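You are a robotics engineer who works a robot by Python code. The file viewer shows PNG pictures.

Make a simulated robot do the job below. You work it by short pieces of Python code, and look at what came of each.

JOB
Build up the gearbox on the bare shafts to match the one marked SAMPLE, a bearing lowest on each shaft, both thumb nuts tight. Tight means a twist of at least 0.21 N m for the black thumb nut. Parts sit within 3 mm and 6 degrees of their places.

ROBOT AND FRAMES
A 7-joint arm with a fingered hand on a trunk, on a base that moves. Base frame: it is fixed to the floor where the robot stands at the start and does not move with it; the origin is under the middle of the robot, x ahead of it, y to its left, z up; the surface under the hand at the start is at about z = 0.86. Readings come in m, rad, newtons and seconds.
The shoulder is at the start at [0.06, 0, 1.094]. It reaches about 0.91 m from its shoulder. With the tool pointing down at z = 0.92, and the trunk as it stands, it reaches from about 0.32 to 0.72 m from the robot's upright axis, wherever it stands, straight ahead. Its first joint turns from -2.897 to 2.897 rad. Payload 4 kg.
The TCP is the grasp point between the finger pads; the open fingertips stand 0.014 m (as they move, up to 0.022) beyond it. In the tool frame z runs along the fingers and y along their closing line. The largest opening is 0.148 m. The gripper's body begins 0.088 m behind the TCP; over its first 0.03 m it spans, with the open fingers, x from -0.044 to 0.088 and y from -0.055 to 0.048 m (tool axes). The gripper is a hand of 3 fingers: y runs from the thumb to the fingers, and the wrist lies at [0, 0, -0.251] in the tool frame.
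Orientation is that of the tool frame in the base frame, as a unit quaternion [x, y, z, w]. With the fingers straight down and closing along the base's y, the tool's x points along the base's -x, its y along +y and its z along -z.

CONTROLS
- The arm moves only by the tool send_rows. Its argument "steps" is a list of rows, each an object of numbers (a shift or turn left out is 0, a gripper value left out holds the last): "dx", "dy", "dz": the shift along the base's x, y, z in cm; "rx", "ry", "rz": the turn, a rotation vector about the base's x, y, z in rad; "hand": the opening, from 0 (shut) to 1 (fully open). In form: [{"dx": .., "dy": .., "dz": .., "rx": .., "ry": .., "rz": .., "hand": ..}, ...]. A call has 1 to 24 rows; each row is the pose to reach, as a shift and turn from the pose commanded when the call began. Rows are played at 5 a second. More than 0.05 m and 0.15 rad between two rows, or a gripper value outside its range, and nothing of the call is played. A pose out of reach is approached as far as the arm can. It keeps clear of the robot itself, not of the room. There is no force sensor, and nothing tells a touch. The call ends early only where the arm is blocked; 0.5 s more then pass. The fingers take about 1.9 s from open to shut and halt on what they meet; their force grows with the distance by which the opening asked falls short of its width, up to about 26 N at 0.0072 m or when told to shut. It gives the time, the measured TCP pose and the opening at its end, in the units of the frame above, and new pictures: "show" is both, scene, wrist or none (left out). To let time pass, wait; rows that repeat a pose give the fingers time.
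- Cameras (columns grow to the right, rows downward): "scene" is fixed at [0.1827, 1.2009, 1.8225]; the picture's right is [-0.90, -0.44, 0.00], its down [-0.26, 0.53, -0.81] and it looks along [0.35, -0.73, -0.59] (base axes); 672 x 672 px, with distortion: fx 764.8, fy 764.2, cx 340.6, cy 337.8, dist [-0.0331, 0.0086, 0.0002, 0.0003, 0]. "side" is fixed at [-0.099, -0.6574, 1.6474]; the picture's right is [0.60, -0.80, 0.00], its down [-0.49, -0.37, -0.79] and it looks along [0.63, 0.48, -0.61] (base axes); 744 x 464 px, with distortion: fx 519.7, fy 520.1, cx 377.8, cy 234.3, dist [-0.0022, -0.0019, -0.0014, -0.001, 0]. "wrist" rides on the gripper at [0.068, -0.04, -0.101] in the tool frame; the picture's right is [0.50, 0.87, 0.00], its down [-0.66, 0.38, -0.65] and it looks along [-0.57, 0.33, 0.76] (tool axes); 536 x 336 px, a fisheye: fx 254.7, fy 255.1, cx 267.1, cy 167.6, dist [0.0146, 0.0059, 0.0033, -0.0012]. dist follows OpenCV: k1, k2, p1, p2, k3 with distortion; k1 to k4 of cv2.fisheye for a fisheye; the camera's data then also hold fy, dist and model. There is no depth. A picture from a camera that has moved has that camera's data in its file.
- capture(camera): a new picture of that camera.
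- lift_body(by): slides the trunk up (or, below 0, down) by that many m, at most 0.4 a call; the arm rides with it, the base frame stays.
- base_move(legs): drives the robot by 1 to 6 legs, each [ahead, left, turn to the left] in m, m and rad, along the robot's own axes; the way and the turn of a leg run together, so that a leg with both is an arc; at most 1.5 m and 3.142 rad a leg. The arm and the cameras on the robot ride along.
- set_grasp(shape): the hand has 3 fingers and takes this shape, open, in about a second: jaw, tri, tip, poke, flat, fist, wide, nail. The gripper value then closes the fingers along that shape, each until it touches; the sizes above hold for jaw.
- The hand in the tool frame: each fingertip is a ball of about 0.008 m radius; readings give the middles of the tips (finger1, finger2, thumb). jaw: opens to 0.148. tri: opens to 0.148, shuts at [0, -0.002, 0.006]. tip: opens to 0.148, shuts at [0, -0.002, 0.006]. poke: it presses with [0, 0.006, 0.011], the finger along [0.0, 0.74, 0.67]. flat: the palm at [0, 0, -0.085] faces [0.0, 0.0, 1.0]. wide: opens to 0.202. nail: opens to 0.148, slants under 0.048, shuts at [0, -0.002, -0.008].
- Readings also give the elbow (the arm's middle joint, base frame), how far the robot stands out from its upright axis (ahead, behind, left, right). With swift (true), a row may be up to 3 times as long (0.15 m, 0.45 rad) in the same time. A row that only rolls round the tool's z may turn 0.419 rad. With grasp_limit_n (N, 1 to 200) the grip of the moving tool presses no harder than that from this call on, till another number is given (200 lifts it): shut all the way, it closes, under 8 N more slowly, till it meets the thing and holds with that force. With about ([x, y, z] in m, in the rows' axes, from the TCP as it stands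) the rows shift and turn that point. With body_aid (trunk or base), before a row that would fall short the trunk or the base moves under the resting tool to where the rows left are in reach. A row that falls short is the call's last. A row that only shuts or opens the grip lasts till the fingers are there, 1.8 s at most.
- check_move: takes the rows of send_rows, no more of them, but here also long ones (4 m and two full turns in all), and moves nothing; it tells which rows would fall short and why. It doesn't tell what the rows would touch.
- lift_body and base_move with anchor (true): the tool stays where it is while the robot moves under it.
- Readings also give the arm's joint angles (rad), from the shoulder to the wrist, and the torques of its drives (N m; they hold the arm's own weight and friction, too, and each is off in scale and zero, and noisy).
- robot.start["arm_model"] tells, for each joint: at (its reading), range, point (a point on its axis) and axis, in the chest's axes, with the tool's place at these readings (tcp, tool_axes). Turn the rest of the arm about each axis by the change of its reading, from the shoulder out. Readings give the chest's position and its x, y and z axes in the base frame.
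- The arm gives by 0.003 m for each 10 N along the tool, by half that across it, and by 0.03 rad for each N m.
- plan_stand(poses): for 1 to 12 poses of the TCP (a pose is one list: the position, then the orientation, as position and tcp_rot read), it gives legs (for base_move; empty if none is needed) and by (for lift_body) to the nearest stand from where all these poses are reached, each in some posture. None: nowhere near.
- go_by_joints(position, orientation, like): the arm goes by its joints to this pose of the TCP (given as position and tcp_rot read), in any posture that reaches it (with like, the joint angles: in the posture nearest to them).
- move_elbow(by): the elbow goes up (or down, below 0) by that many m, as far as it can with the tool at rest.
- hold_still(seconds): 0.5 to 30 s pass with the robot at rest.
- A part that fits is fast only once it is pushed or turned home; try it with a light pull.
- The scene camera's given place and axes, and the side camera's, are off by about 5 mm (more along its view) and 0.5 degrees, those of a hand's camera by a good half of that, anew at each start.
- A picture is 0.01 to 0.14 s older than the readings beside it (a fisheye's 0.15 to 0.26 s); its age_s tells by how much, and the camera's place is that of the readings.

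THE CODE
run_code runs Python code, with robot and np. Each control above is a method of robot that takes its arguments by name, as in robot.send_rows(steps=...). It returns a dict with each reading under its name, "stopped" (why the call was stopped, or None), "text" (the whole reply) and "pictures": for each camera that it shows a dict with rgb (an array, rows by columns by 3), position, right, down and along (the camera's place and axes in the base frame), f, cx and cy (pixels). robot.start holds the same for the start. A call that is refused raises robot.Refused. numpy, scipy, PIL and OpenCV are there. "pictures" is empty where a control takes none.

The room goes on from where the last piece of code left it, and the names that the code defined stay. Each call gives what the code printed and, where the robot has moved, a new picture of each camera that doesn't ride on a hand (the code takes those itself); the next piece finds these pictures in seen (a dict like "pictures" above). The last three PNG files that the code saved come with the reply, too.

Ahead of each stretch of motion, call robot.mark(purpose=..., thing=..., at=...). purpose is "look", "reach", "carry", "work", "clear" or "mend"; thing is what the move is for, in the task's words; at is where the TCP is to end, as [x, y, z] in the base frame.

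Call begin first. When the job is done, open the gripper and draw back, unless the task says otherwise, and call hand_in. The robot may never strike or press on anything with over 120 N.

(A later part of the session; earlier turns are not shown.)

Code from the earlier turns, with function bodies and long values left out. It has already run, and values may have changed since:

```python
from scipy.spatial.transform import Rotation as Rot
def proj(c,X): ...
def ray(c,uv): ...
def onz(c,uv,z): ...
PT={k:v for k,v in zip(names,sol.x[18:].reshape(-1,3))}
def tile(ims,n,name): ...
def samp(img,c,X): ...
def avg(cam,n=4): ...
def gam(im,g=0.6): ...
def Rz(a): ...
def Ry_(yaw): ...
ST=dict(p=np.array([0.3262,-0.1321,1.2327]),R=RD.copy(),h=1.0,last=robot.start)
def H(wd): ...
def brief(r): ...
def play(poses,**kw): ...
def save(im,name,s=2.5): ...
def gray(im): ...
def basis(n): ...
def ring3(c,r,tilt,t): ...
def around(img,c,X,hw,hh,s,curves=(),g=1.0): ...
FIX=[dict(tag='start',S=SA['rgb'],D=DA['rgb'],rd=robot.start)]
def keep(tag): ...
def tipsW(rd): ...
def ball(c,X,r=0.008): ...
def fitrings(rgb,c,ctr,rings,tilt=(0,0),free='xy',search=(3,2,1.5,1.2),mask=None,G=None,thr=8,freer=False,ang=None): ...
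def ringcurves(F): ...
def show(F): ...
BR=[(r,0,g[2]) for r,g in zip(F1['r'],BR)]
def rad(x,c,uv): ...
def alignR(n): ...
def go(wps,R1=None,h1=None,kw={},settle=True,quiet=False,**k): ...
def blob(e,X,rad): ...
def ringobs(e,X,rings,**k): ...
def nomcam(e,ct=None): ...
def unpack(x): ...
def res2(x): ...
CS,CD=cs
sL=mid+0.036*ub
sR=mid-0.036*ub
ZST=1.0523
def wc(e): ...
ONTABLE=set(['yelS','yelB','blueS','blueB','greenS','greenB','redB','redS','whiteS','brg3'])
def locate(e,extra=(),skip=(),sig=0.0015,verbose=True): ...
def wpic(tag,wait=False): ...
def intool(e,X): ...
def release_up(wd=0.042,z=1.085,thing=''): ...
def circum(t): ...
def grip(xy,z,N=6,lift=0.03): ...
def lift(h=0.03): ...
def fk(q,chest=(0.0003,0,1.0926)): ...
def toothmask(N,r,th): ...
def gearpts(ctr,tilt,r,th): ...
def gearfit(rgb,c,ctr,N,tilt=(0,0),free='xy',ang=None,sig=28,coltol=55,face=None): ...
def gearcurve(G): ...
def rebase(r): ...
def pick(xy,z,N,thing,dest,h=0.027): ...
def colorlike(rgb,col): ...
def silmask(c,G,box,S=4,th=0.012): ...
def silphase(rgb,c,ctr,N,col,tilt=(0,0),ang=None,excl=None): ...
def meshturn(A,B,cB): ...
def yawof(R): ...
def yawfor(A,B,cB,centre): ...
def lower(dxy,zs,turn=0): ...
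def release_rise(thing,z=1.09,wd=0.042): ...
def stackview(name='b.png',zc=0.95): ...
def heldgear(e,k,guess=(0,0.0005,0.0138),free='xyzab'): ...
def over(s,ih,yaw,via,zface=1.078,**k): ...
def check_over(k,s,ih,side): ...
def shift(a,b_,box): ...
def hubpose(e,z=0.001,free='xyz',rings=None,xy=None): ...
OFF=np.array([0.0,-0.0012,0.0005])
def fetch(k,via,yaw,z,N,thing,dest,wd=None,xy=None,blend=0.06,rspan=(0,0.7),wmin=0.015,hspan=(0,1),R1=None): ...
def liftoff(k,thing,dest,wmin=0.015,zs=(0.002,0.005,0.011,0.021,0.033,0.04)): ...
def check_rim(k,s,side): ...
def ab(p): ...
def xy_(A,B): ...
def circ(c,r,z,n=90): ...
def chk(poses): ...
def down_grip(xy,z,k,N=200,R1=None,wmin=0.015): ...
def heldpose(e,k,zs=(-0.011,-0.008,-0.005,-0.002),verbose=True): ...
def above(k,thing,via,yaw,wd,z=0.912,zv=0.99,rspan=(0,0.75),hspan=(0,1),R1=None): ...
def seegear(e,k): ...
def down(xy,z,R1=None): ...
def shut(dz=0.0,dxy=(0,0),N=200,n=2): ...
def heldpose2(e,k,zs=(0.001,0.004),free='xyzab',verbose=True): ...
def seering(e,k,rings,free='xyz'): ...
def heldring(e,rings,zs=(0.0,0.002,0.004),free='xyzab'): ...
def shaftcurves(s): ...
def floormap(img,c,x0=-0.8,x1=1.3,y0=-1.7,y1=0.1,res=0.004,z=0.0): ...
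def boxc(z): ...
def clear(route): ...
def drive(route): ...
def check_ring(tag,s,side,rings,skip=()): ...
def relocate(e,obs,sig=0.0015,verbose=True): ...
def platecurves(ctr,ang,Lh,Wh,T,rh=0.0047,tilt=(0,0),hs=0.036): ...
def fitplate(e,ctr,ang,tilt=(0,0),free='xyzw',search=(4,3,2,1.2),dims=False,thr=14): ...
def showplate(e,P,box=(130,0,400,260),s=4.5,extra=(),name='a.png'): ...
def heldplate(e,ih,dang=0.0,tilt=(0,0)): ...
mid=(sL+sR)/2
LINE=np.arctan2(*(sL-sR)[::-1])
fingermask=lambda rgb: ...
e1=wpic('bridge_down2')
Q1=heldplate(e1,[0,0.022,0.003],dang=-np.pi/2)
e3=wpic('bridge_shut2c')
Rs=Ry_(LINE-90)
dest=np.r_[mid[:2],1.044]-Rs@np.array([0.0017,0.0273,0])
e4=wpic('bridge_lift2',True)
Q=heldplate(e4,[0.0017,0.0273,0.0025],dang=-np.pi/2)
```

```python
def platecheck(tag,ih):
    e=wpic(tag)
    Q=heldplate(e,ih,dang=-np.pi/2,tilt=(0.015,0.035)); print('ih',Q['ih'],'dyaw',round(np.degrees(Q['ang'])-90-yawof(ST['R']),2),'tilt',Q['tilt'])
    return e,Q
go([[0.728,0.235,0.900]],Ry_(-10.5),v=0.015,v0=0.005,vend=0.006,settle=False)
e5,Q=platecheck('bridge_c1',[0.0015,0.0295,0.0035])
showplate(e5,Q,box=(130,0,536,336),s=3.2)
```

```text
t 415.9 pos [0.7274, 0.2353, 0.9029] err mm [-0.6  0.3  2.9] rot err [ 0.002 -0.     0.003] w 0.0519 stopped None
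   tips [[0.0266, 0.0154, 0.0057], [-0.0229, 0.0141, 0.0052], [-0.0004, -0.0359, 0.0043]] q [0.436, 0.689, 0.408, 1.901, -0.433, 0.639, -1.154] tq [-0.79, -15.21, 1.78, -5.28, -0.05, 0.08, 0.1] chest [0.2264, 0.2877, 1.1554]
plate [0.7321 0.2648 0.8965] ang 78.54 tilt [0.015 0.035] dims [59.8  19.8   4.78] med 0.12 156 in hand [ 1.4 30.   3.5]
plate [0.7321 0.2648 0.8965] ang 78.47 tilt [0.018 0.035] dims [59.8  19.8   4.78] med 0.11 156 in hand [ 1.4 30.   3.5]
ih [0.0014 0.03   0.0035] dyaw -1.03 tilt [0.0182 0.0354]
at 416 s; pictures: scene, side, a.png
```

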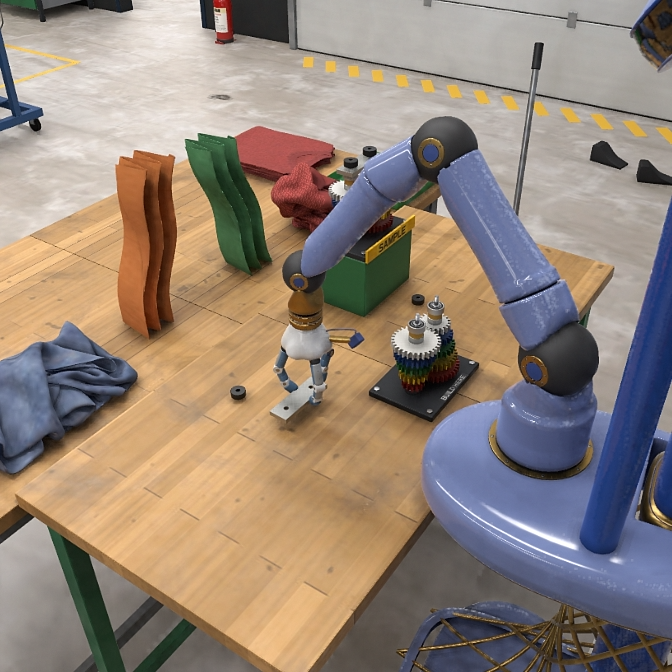

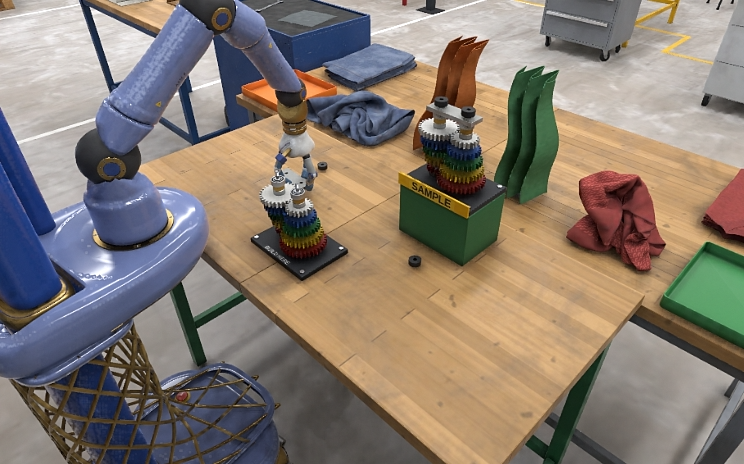

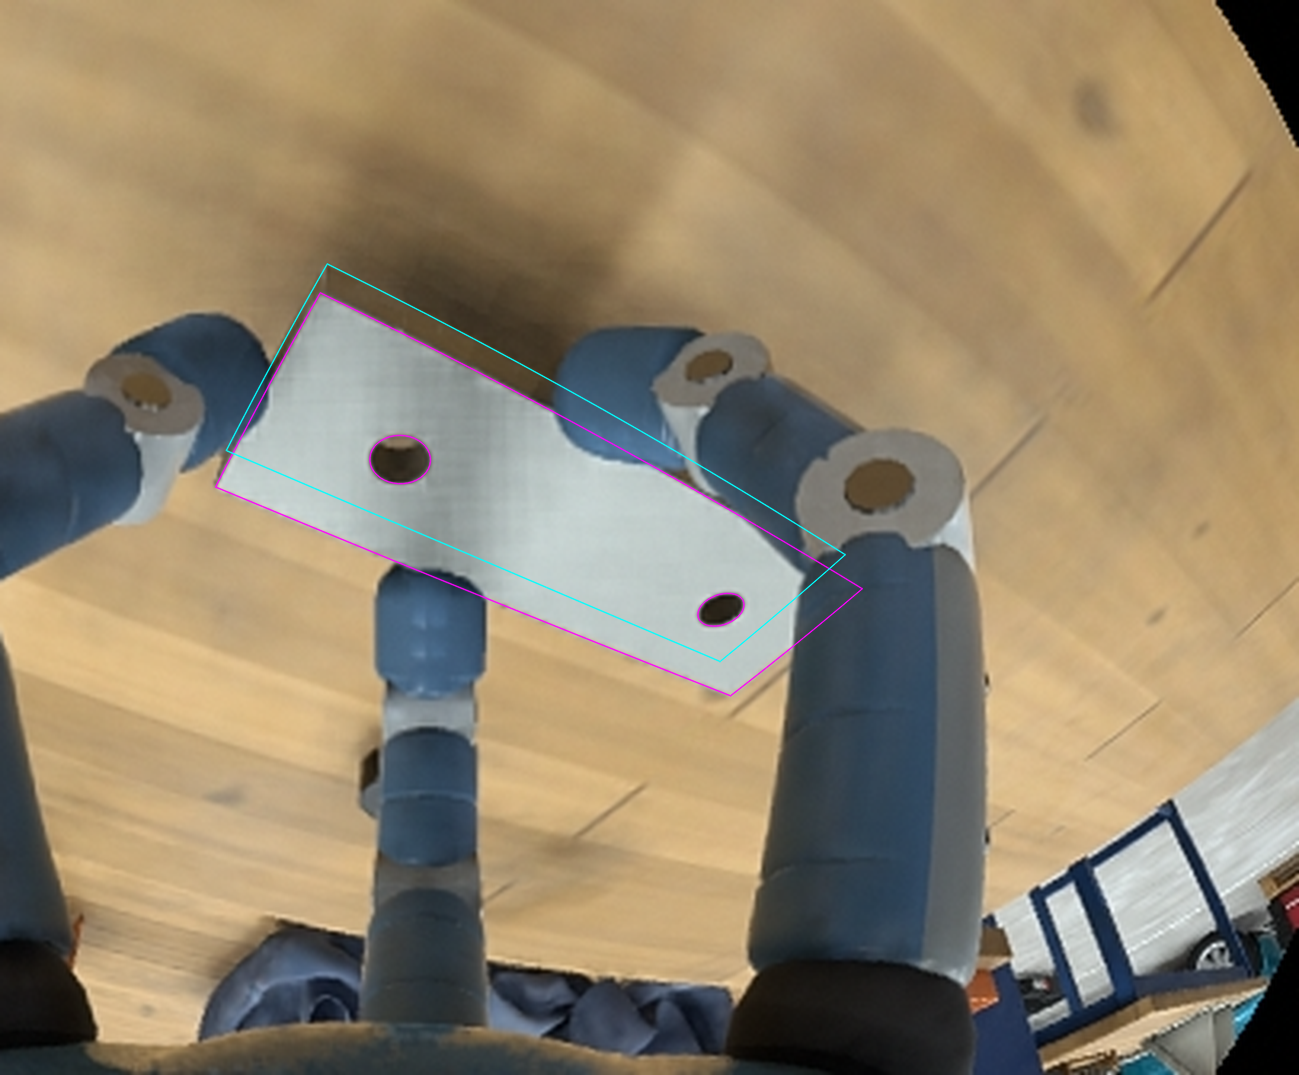

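```python
ihP=np.array([0.0014,0.0303,0.0036])
Rp=Rot.from_rotvec([0.028,-0.012,0]).as_matrix()@Ry_(LINE-90+1.0)
tgt=np.r_[mid[:2],1.074]-Rp@ihP-OFF; print(tgt)
chk([(np.array([0.668,0.135,1.08]),Rp),(tgt,Rp)])
go([[0.715,0.205,0.93],[0.668,0.135,1.083],[tgt[0]+0.004,tgt[1]+0.002,1.083],tgt],Rp,v=0.015,v0=0.005,vend=0.005,blend=0.05,settle=False,rspan=(0,0.7))
e6=wpic('bridge_over',True); brief(ST['last'])
Q=heldplate(e6,ihP,dang=-np.pi/2-0.017,tilt=(0.005,0.005)); print(Q)
showplate(e6,Q,box=(130,0,536,336),s=3.2,extra=shaftcurves(sL)+shaftcurves(sR))
stackview(zc=1.03)
```

```text
[0.5244 0.0888 1.0772]
every row is in reach
fingertips at the last pose, as now bent (base frame): [[0.539, 0.117, 1.075], [0.54, 0.068, 1.073], [0.489, 0.088, 1.073]]
t 422.1 pos [0.5258, 0.0904, 1.0787] err mm [1.4 1.6 1.5] rot err [-0.004 -0.009  0.013] w 0.0519 stopped None
   tips [[0.0266, 0.0154, 0.0057], [-0.0229, 0.0141, 0.0052], [-0.0004, -0.0359, 0.0043]] q [0.798, -0.028, 0.082, 2.232, 0.042, 0.939, -0.798] tq [-0.39, -6.88, 0.06, -6.54, -0.08, 0.05, 0.08] chest [0.2263, 0.2878, 1.1554]
t 422.6 pos [0.5258, 0.0905, 1.0787] err mm [1.4 1.7 1.5] rot err [-0.002 -0.007  0.013] w 0.0519 stopped None
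   tips [[0.0266, 0.0154, 0.0057], [-0.0229, 0.0141, 0.0052], [-0.0004, -0.0359, 0.0043]] q [0.798, -0.026, 0.082, 2.232, 0.042, 0.939, -0.796] tq [-0.36, -7.16, -0.06, -6.77, 0.0, 0.0, 0.05] chest [0.2263, 0.2878, 1.1554]
plate [0.5547 0.0918 1.074 ] ang 2.42 tilt [0.005 0.005] dims [59.8  19.8   4.78] med 0.38 156 in hand [ 1.5 30.4  3.6]
plate [0.5545 0.0915 1.074 ] ang 1.22 tilt [ 0.027 -0.027] dims [59.8  19.8   4.78] med 0.1 156 in hand [ 1.3 30.1  3.6]
{'c': array([0.5545, 0.0915, 1.074 ]), 'ang': np.float64(0.02137831581232835), 'tilt': array([ 0.0267, -0.0269]), 'dims': array([0.0598, 0.0198, 0.0048]), 'med': 0.10193491595663948, 'n': 156, 'ih': array([0.0013, 0.0301, 0.0036])}
at 423 s; pictures: scene, side, a.png, b.png
```

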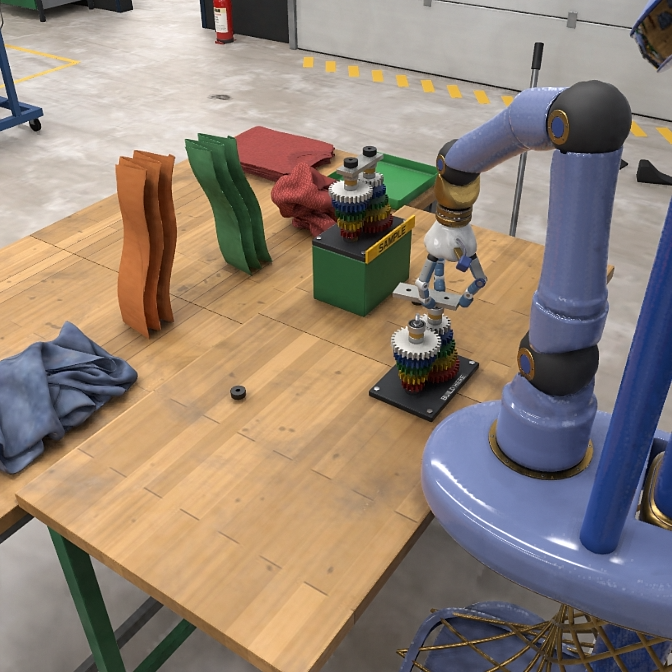

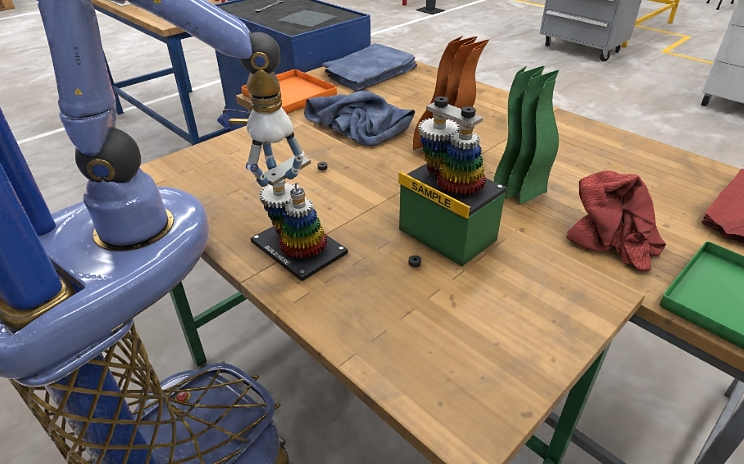

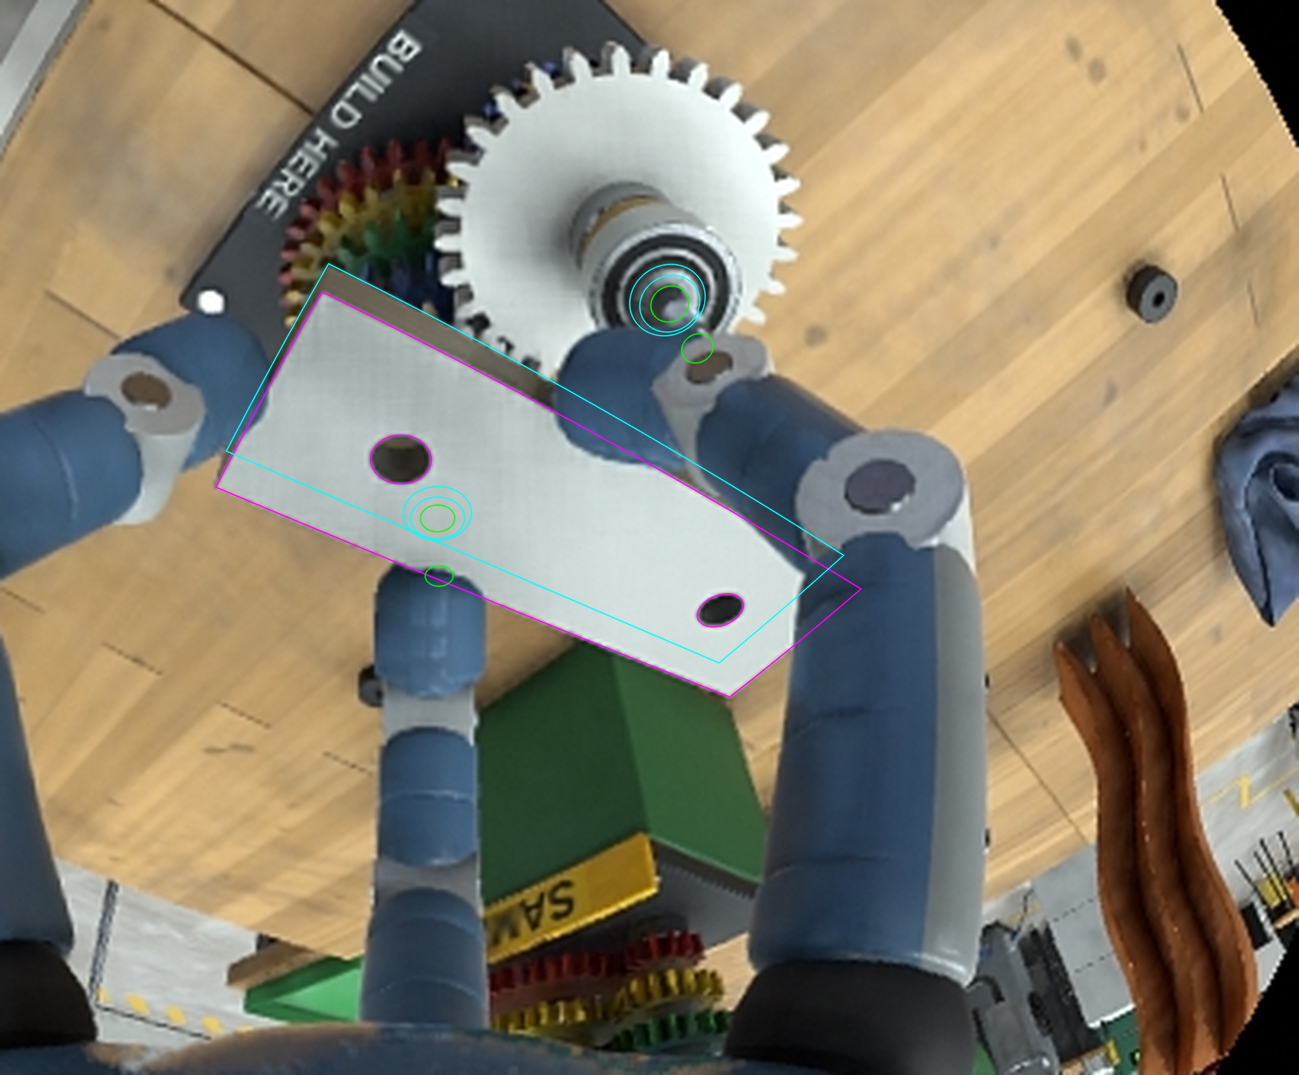

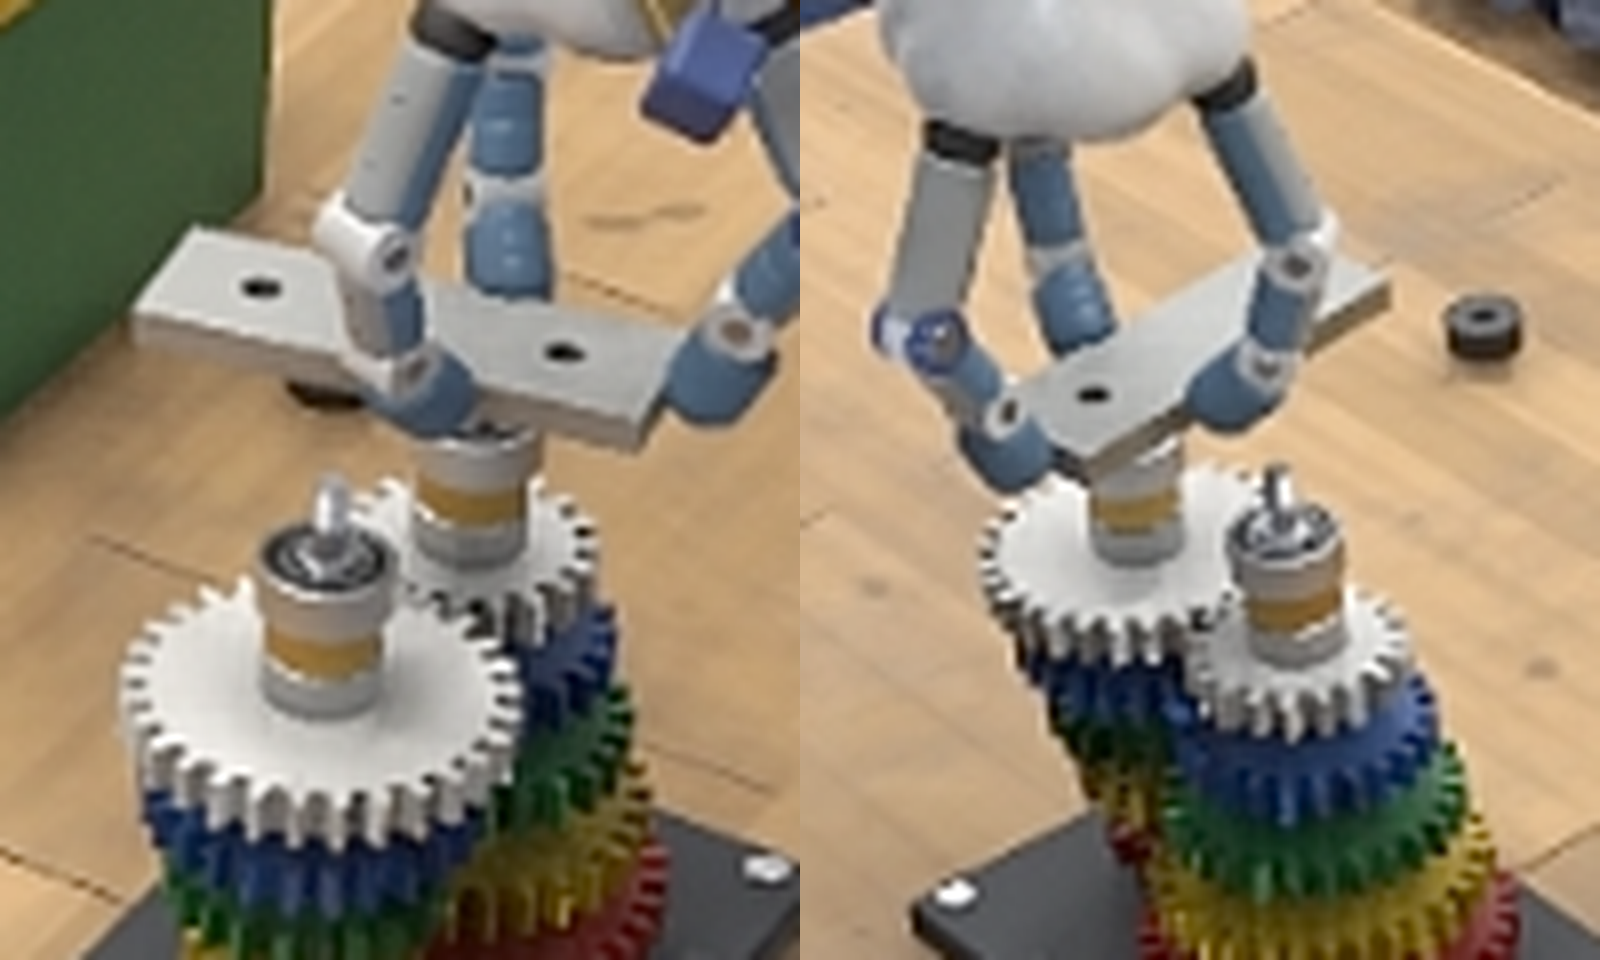

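```python
LD=np.degrees(LINE); print(LD)
ihP=np.array([0.0013,0.0302,0.0036])
Rp=Rot.from_rotvec([0.028,-0.012,0]).as_matrix()@Ry_(LD-90+1.1)
R0=ST['R']; c0=ST['p']+R0@ihP; c1=np.r_[mid[:2],1.072]-OFF
rv=Rot.from_matrix(Rp@R0.T).as_rotvec(); n=14
st=np.minimum(np.minimum(np.arange(1,n+1),np.arange(n,0,-1)),3.0); us=np.cumsum(st)/st.sum()
ps=[]
for u in us:
    R=Rot.from_rotvec(rv*u).as_matrix()@R0; c=c0+(c1-c0)*u; c[2]=c0[2]+(c1[2]-c0[2])*u**4
    ps.append((c-R@ihP,R,None))
print(np.linalg.norm(rv)*st.max()/st.sum(),ps[-1][0])
chk([(p,R) for p,R,_ in ps])
robot.mark(purpose='mend',thing='bridge plate',at=[float(v) for v in ps[-1][0]])
r=play(ps); 
e6=wpic('bridge_over2',True); brief(ST['last'])
Q=heldplate(e6,ihP,dang=-np.pi/2-0.019,tilt=(0.005,0.005)); print(Q)
showplate(e6,Q,box=(130,0,536,336),s=3.2,extra=shaftcurves(sL)+shaftcurves(sR))
stackview(zc=1.03)
```

```text
81.94756134166344
0.11725311949586097 [0.5523 0.0614 1.0747]
every row is in reach
fingertips at the last pose, as now bent (base frame): [[0.528, 0.081, 1.072], [0.577, 0.074, 1.072], [0.549, 0.027, 1.07]]
t 426.3 pos [0.5529, 0.063, 1.0767] err mm [0.6 1.6 2. ] rot err [ 0.005 -0.     0.011] w 0.0519 stopped None
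   tips [[0.0266, 0.0154, 0.0057], [-0.0229, 0.0141, 0.0052], [-0.0004, -0.0359, 0.0043]] q [0.794, 0.091, 0.075, 2.103, 0.033, 0.962, -2.201] tq [-0.19, -9.23, 0.01, -6.62, -0.01, 0.04, 0.06] chest [0.2263, 0.2878, 1.1554]
plate [0.5547 0.0917 1.072 ] ang 82.08 tilt [0.005 0.005] dims [59.8  19.8   4.78] med 0.19 149 in hand [ 1.3 30.3  3.6]
plate [0.5548 0.0917 1.0719] ang 81.86 tilt [0.006 0.011] dims [59.8  19.8   4.78] med 0.19 150 in hand [ 1.2 30.2  3.7]
{'c': array([0.5548, 0.0917, 1.0719]), 'ang': np.float64(1.42872383485134), 'tilt': array([0.006 , 0.0112]), 'dims': array([0.0598, 0.0198, 0.0048]), 'med': 0.1877844779799786, 'n': 150, 'ih': array([0.0012, 0.0302, 0.0037])}
at 426 s; pictures: scene, side, a.png, b.png
```

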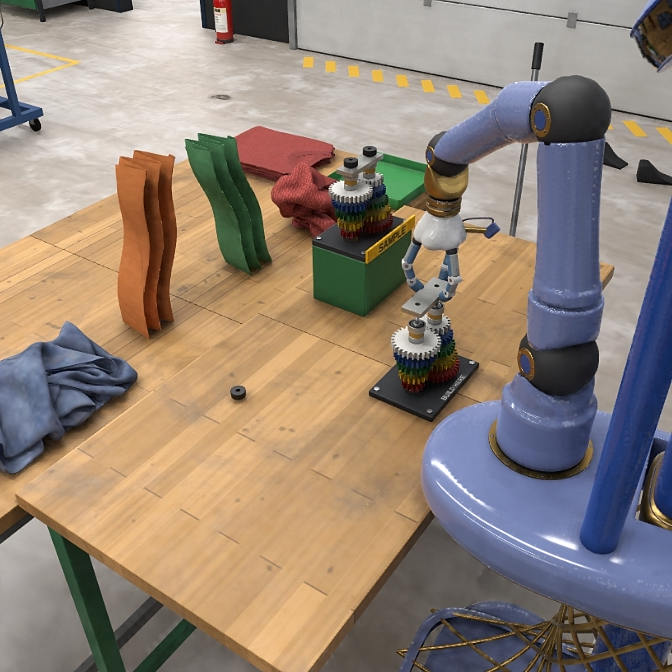

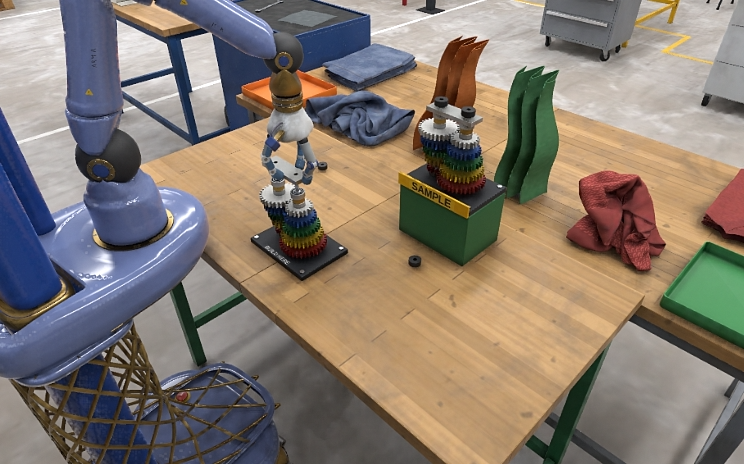

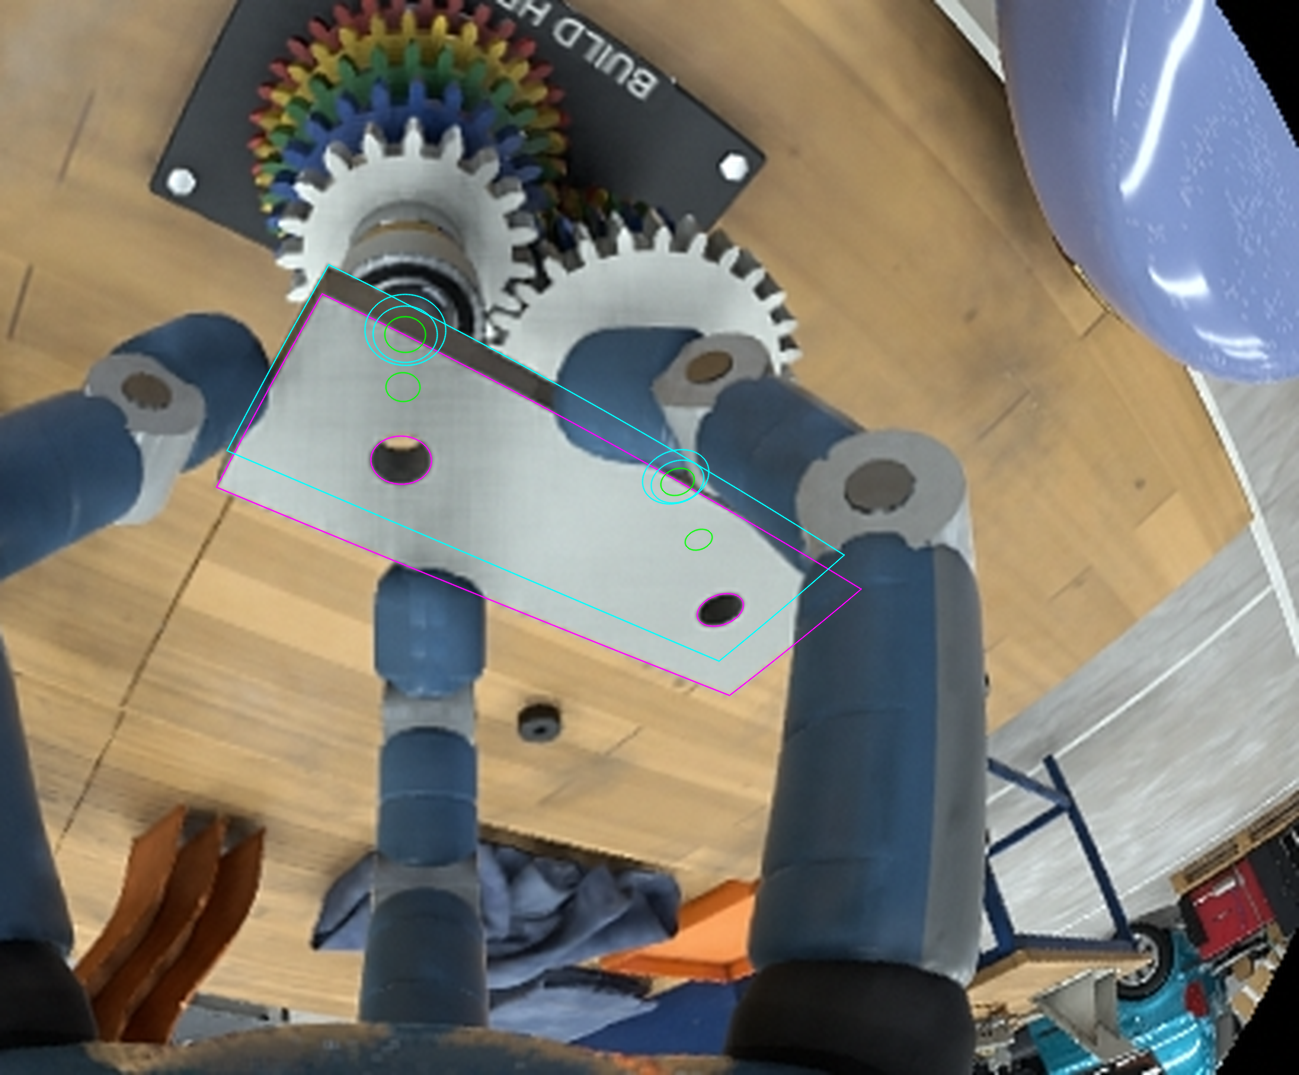

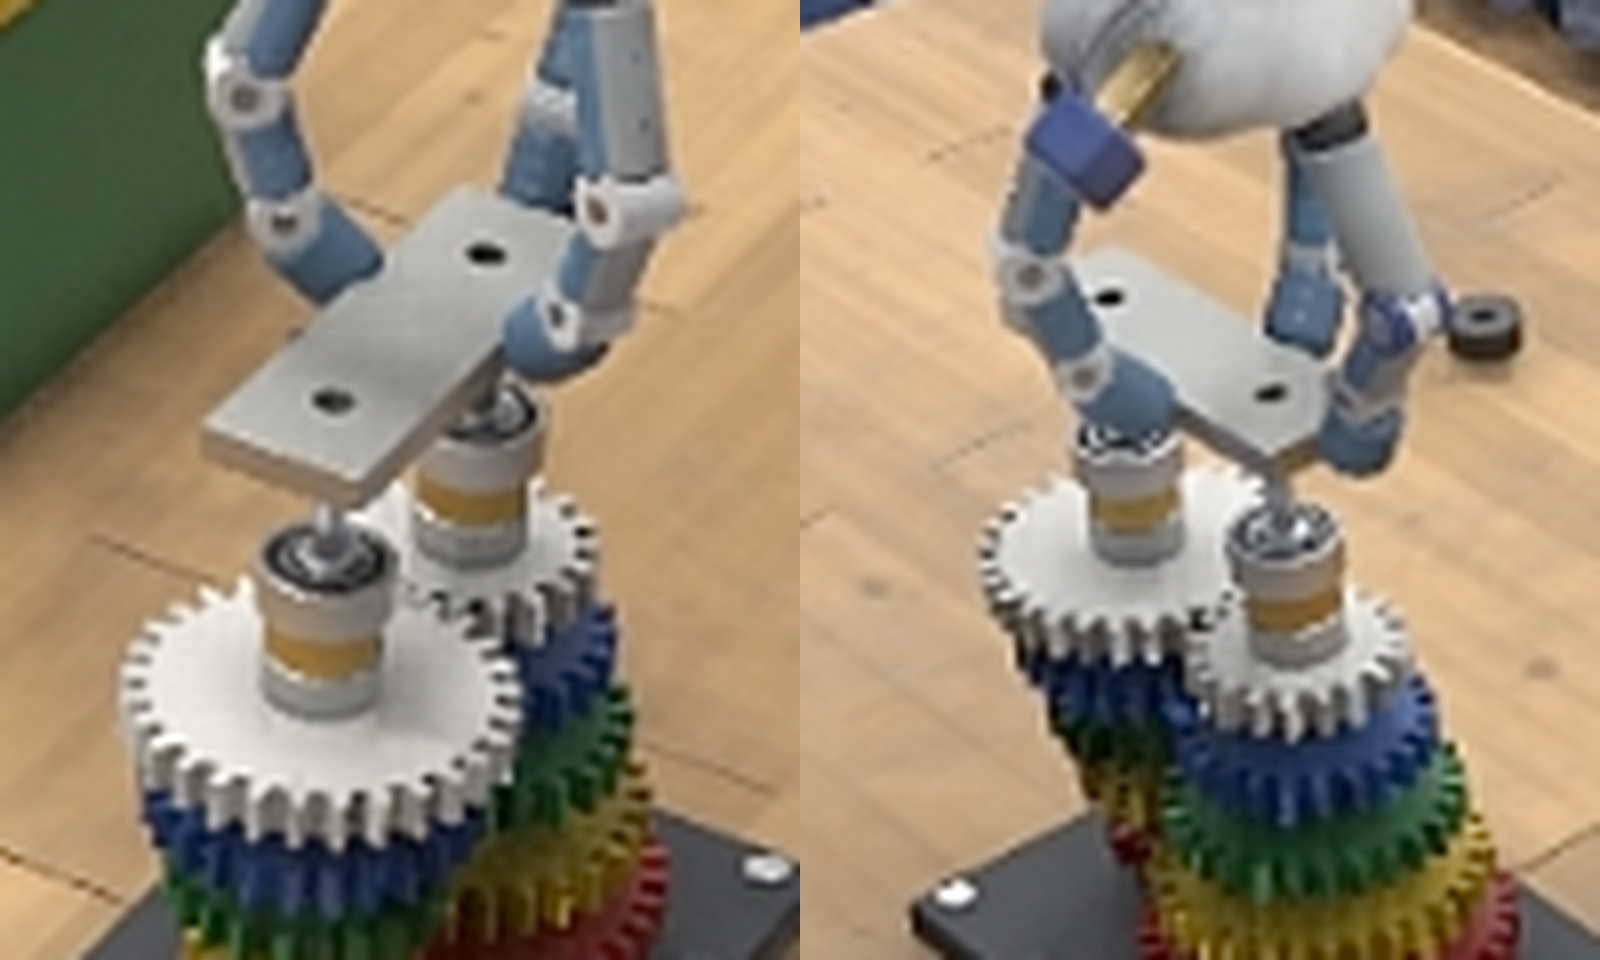

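```python
print({k:v for k,v in PT.items() if k[0]=='s' or k[:3]=='nut'}); print(ONTABLE)
print([ (i,f['tag'],f['rd']['t']) for i,f in enumerate(FIX)][-8:])
F=FIX[-1]
def darkc(img,c,X,rad=4.5,thr=0.6):
    u=proj(c,X)[0]; g=img.astype(float).mean(2)
    for it in range(4):
        yy,xx=np.mgrid[int(u[1])-8:int(u[1])+9,int(u[0])-8:int(u[0])+9]; G=g[yy,xx]; d=np.hypot(xx-u[0],(yy-u[1])*1.3)
        bg=np.median(G[(d>rad)&(d<rad+1.5)]); w=np.clip(bg*0.9-G,0,None)*(d<=rad); u=np.array([(w*xx).sum(),(w*yy).sum()])/w.sum()
    return u
def tri2(uS,uD):
    A=[];b=[]
    for c,u in ((CS,uS),(CD,uD)):
        v=ray(c,np.atleast_2d(u))[0]; v=v/np.linalg.norm(v); M=np.eye(3)-np.outer(v,v); A.append(M); b.append(M@c['t'])
    X=np.linalg.lstsq(np.vstack(A),np.concatenate(b),rcond=None)[0]; return X,np.linalg.norm(proj(CS,X)[0]-uS),np.linalg.norm(proj(CD,X)[0]-uD)
for nm,s in (('L',sL),('R',sR)):
    X=np.r_[s,1.072]; uS=darkc(F['S'],CS,X); uD=darkc(F['D'],CD,X,3.8); T=tri2(uS,uD); print(nm,uS,uD,T,(T[0]-X)*1000)
```

```text
{'nutA': array([ 0.6671, -0.1789,  0.8783]), 'nutB': array([0.8582, 0.2752, 0.8773]), 'sFL': array([0.6212, 0.155 , 0.8783]), 'sFR': array([ 0.5964, -0.0192,  0.8784]), 'sNL': array([0.5066, 0.171 , 0.8784]), 'sNR': array([ 0.482 , -0.0028,  0.8784]), 'smpL': array([ 0.8146, -0.1316,  1.1987]), 'smpR': array([ 0.8042, -0.2025,  1.1983]), 'shL': array([0.5587, 0.1268, 1.0326]), 'shR': array([0.5486, 0.0555, 1.0326]), 'stL': array([0.5587, 0.1268, 1.0523]), 'stR': array([0.5486, 0.0555, 1.0523])}
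set()
[(13, 'stack', 277.6), (14, 'stack', 299.5), (15, 'stack', 314.8), (16, 'stack', 347.8), (17, 'stack', 377.8), (18, 'stack', 391.7), (19, 'stack', 422.6), (20, 'stack', 426.3)]
L [417.1634 303.6394] [272.7024 162.6387] (array([0.5572, 0.1297, 1.0734]), np.float64(1.1761385713370691), np.float64(0.944857313764841)) [-1.48    2.936   1.3534]
R [436.2357 285.3028] [295.4957 173.6938] (array([0.5504, 0.0555, 1.0735]), np.float64(0.07188117526176874), np.float64(0.06212781433937488)) [1.7895 0.046  1.5239]
at 426 s; pictures: none, as the robot has not moved
```

```python
e=e6; e.pop('loc',None); c=wc(e)
gB=gearfit(e['rgb'],c,np.array([0.5596,0.127,0.9935]),29,free='xy'); gS=gearfit(e['rgb'],c,np.array([0.5495,0.056,0.9932]),19,free='xy'); print(gB,gS)
for N in (17,18,19,20): 
    g=gearfit(e['rgb'],c,np.array([0.5495,0.056,0.9932]),N,free='xyz'); print(N,g['c'],g['score'],g['frac'])
g=gearfit(e['rgb'],c,np.array([0.5596,0.127,0.9935]),29,free='xyz'); print(g)
for k in ('sFR','sNL'):
    u=blob(e,PT[k],0.005); print(k,u,proj(c,PT[k])[0],(onz(c,u[None],PT[k][2])[0]-PT[k])*1000)
print(BR)
Fb=fitrings(e['rgb'],c,np.r_[sR+[0.001,0.0008],1.031],BR,free='xy',ang=(140,260)); print(Fb['c'],Fb['med'],Fb['n'])
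tile([around(F['S'],CS,np.r_[sL,1.06],16,16,14,[circ(sL,0.0048,1.0735),circ(sL,0.004,1.04)]),around(F['S'],CS,np.r_[sR,1.06],16,16,14,[circ(sR,0.0048,1.0735),circ(sR,0.004,1.04)]),
      around(F['D'],CD,np.r_[sL,1.06],16,16,14,[circ(sL,0.0048,1.0735),circ(sL,0.004,1.04)]),around(F['D'],CD,np.r_[sR,1.06],16,16,14,[circ(sR,0.0048,1.0735),circ(sR,0.004,1.04)])]+
     [around(FIX[17][a],cc,np.r_[s,1.06],16,16,14,[circ(s,0.003,ZST),circ(s,0.004,1.04)]) for a,cc in (('S',CS),('D',CD)) for s in (sL,sR)],4,'b.png')
```

```text
{'c': array([0.5586, 0.1264, 0.9935]), 'tilt': array([0., 0.]), 'ph': np.float64(0.09221163162367237), 'N': 29, 'score': np.float64(0.49040242000960493), 'frac': np.float64(0.7313218390804598)} {'c': array([0.5484, 0.0549, 0.9932]), 'tilt': array([0., 0.]), 'ph': np.float64(0.17467815339095707), 'N': 19, 'score': np.float64(0.6559593065650715), 'frac': np.float64(0.7105263157894737)}
17 [0.5483 0.0567 0.9967] 0.3999459366455387 0.6078431372549019
18 [0.546  0.0548 0.9949] 0.5912399252707686 0.6666666666666666
19 [0.5488 0.0551 0.9918] 0.6618468400604468 0.7105263157894737
20 [0.552  0.0561 0.9878] 0.5983572577266965 0.6375
{'c': array([0.5595, 0.1276, 0.9907]), 'tilt': array([0., 0.]), 'ph': np.float64(0.08839954936072969), 'N': 29, 'score': np.float64(0.5098194906308879), 'frac': np.float64(0.7313218390804598)}
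sFR [186.2258  56.1863] [186.9139  58.1193] [-2.1577 -1.4797  0.    ]
sNL [358.8339  51.8634] [360.2078  52.5596] [ 0.0979 -2.0664  0.    ]
[(np.float64(0.009111689699559455), 0, 1), (np.float64(0.010434455736538253), 0, -1), (np.float64(0.01349414071116832), 0, 1), (np.float64(0.01555046615653899), 0, -1)]
[0.5477 0.0549 1.031 ] 0.32551787357930406 406
at 426 s; pictures: b.png
```

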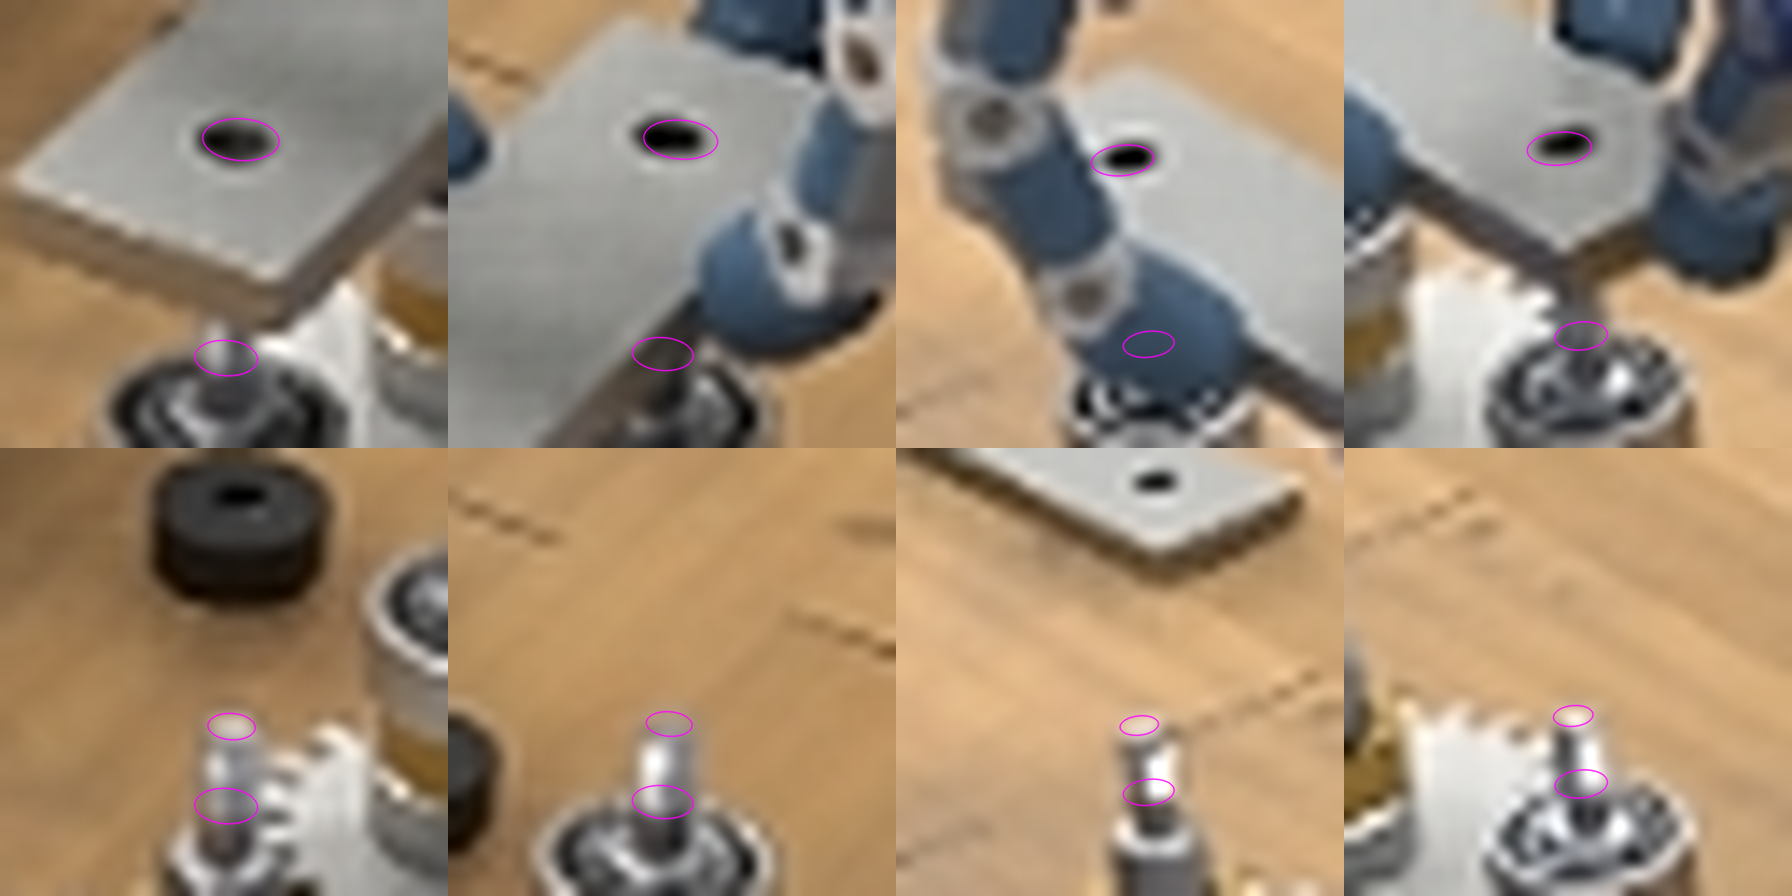

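```python
robot.mark(purpose='carry',thing='bridge plate',at=[0.551,0.061,1.045])
R0=ST['R']; c0=ST['p']+R0@ihP; R1=Rz(-0.007)@R0; p1=c0+[-0.0009,-0.0003,0]-R1@ihP
r=play([(np.r_[p1[:2],z],R1,None) for z in (1.072,1.068,1.065,1.0625,1.060,1.058,1.056)]); brief(r)
e7=wpic('bridge_in',True)
Q=heldplate(e7,ihP,dang=-np.pi/2-0.019,tilt=(0.005,0.01)); print(Q)
showplate(e7,Q,box=(130,0,536,336),s=3.2,extra=shaftcurves(sL)+shaftcurves(sR))
stackview(zc=1.03)
```

```text
t 428.2 pos [0.5509, 0.0622, 1.0585] err mm [-0.3  1.1  2.5] rot err [ 0.001 -0.002  0.006] w 0.0519 stopped None
   tips [[0.0266, 0.0154, 0.0057], [-0.0229, 0.0141, 0.0052], [-0.0004, -0.0359, 0.0043]] q [0.794, 0.119, 0.072, 2.136, 0.031, 0.901, -2.196] tq [-0.3, -9.16, 0.09, -6.17, -0.02, -0.08, 0.03] chest [0.2263, 0.2878, 1.1554]
plate [0.5538 0.0913 1.0533] ang 81.52 tilt [0.005 0.01 ] dims [59.8  19.8   4.78] med 0.15 142 in hand [ 1.3 30.2  3.6]
plate [0.5539 0.0913 1.0531] ang 81.46 tilt [0.004 0.012] dims [59.8  19.8   4.78] med 0.11 141 in hand [ 1.2 30.2  3.7]
{'c': array([0.5539, 0.0913, 1.0531]), 'ang': np.float64(1.4218182152685328), 'tilt': array([0.0042, 0.0119]), 'dims': array([0.0598, 0.0198, 0.0048]), 'med': 0.10562123957964056, 'n': 141, 'ih': array([0.0012, 0.0302, 0.0037])}
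at 429 s; pictures: scene, side, a.png, b.png
```

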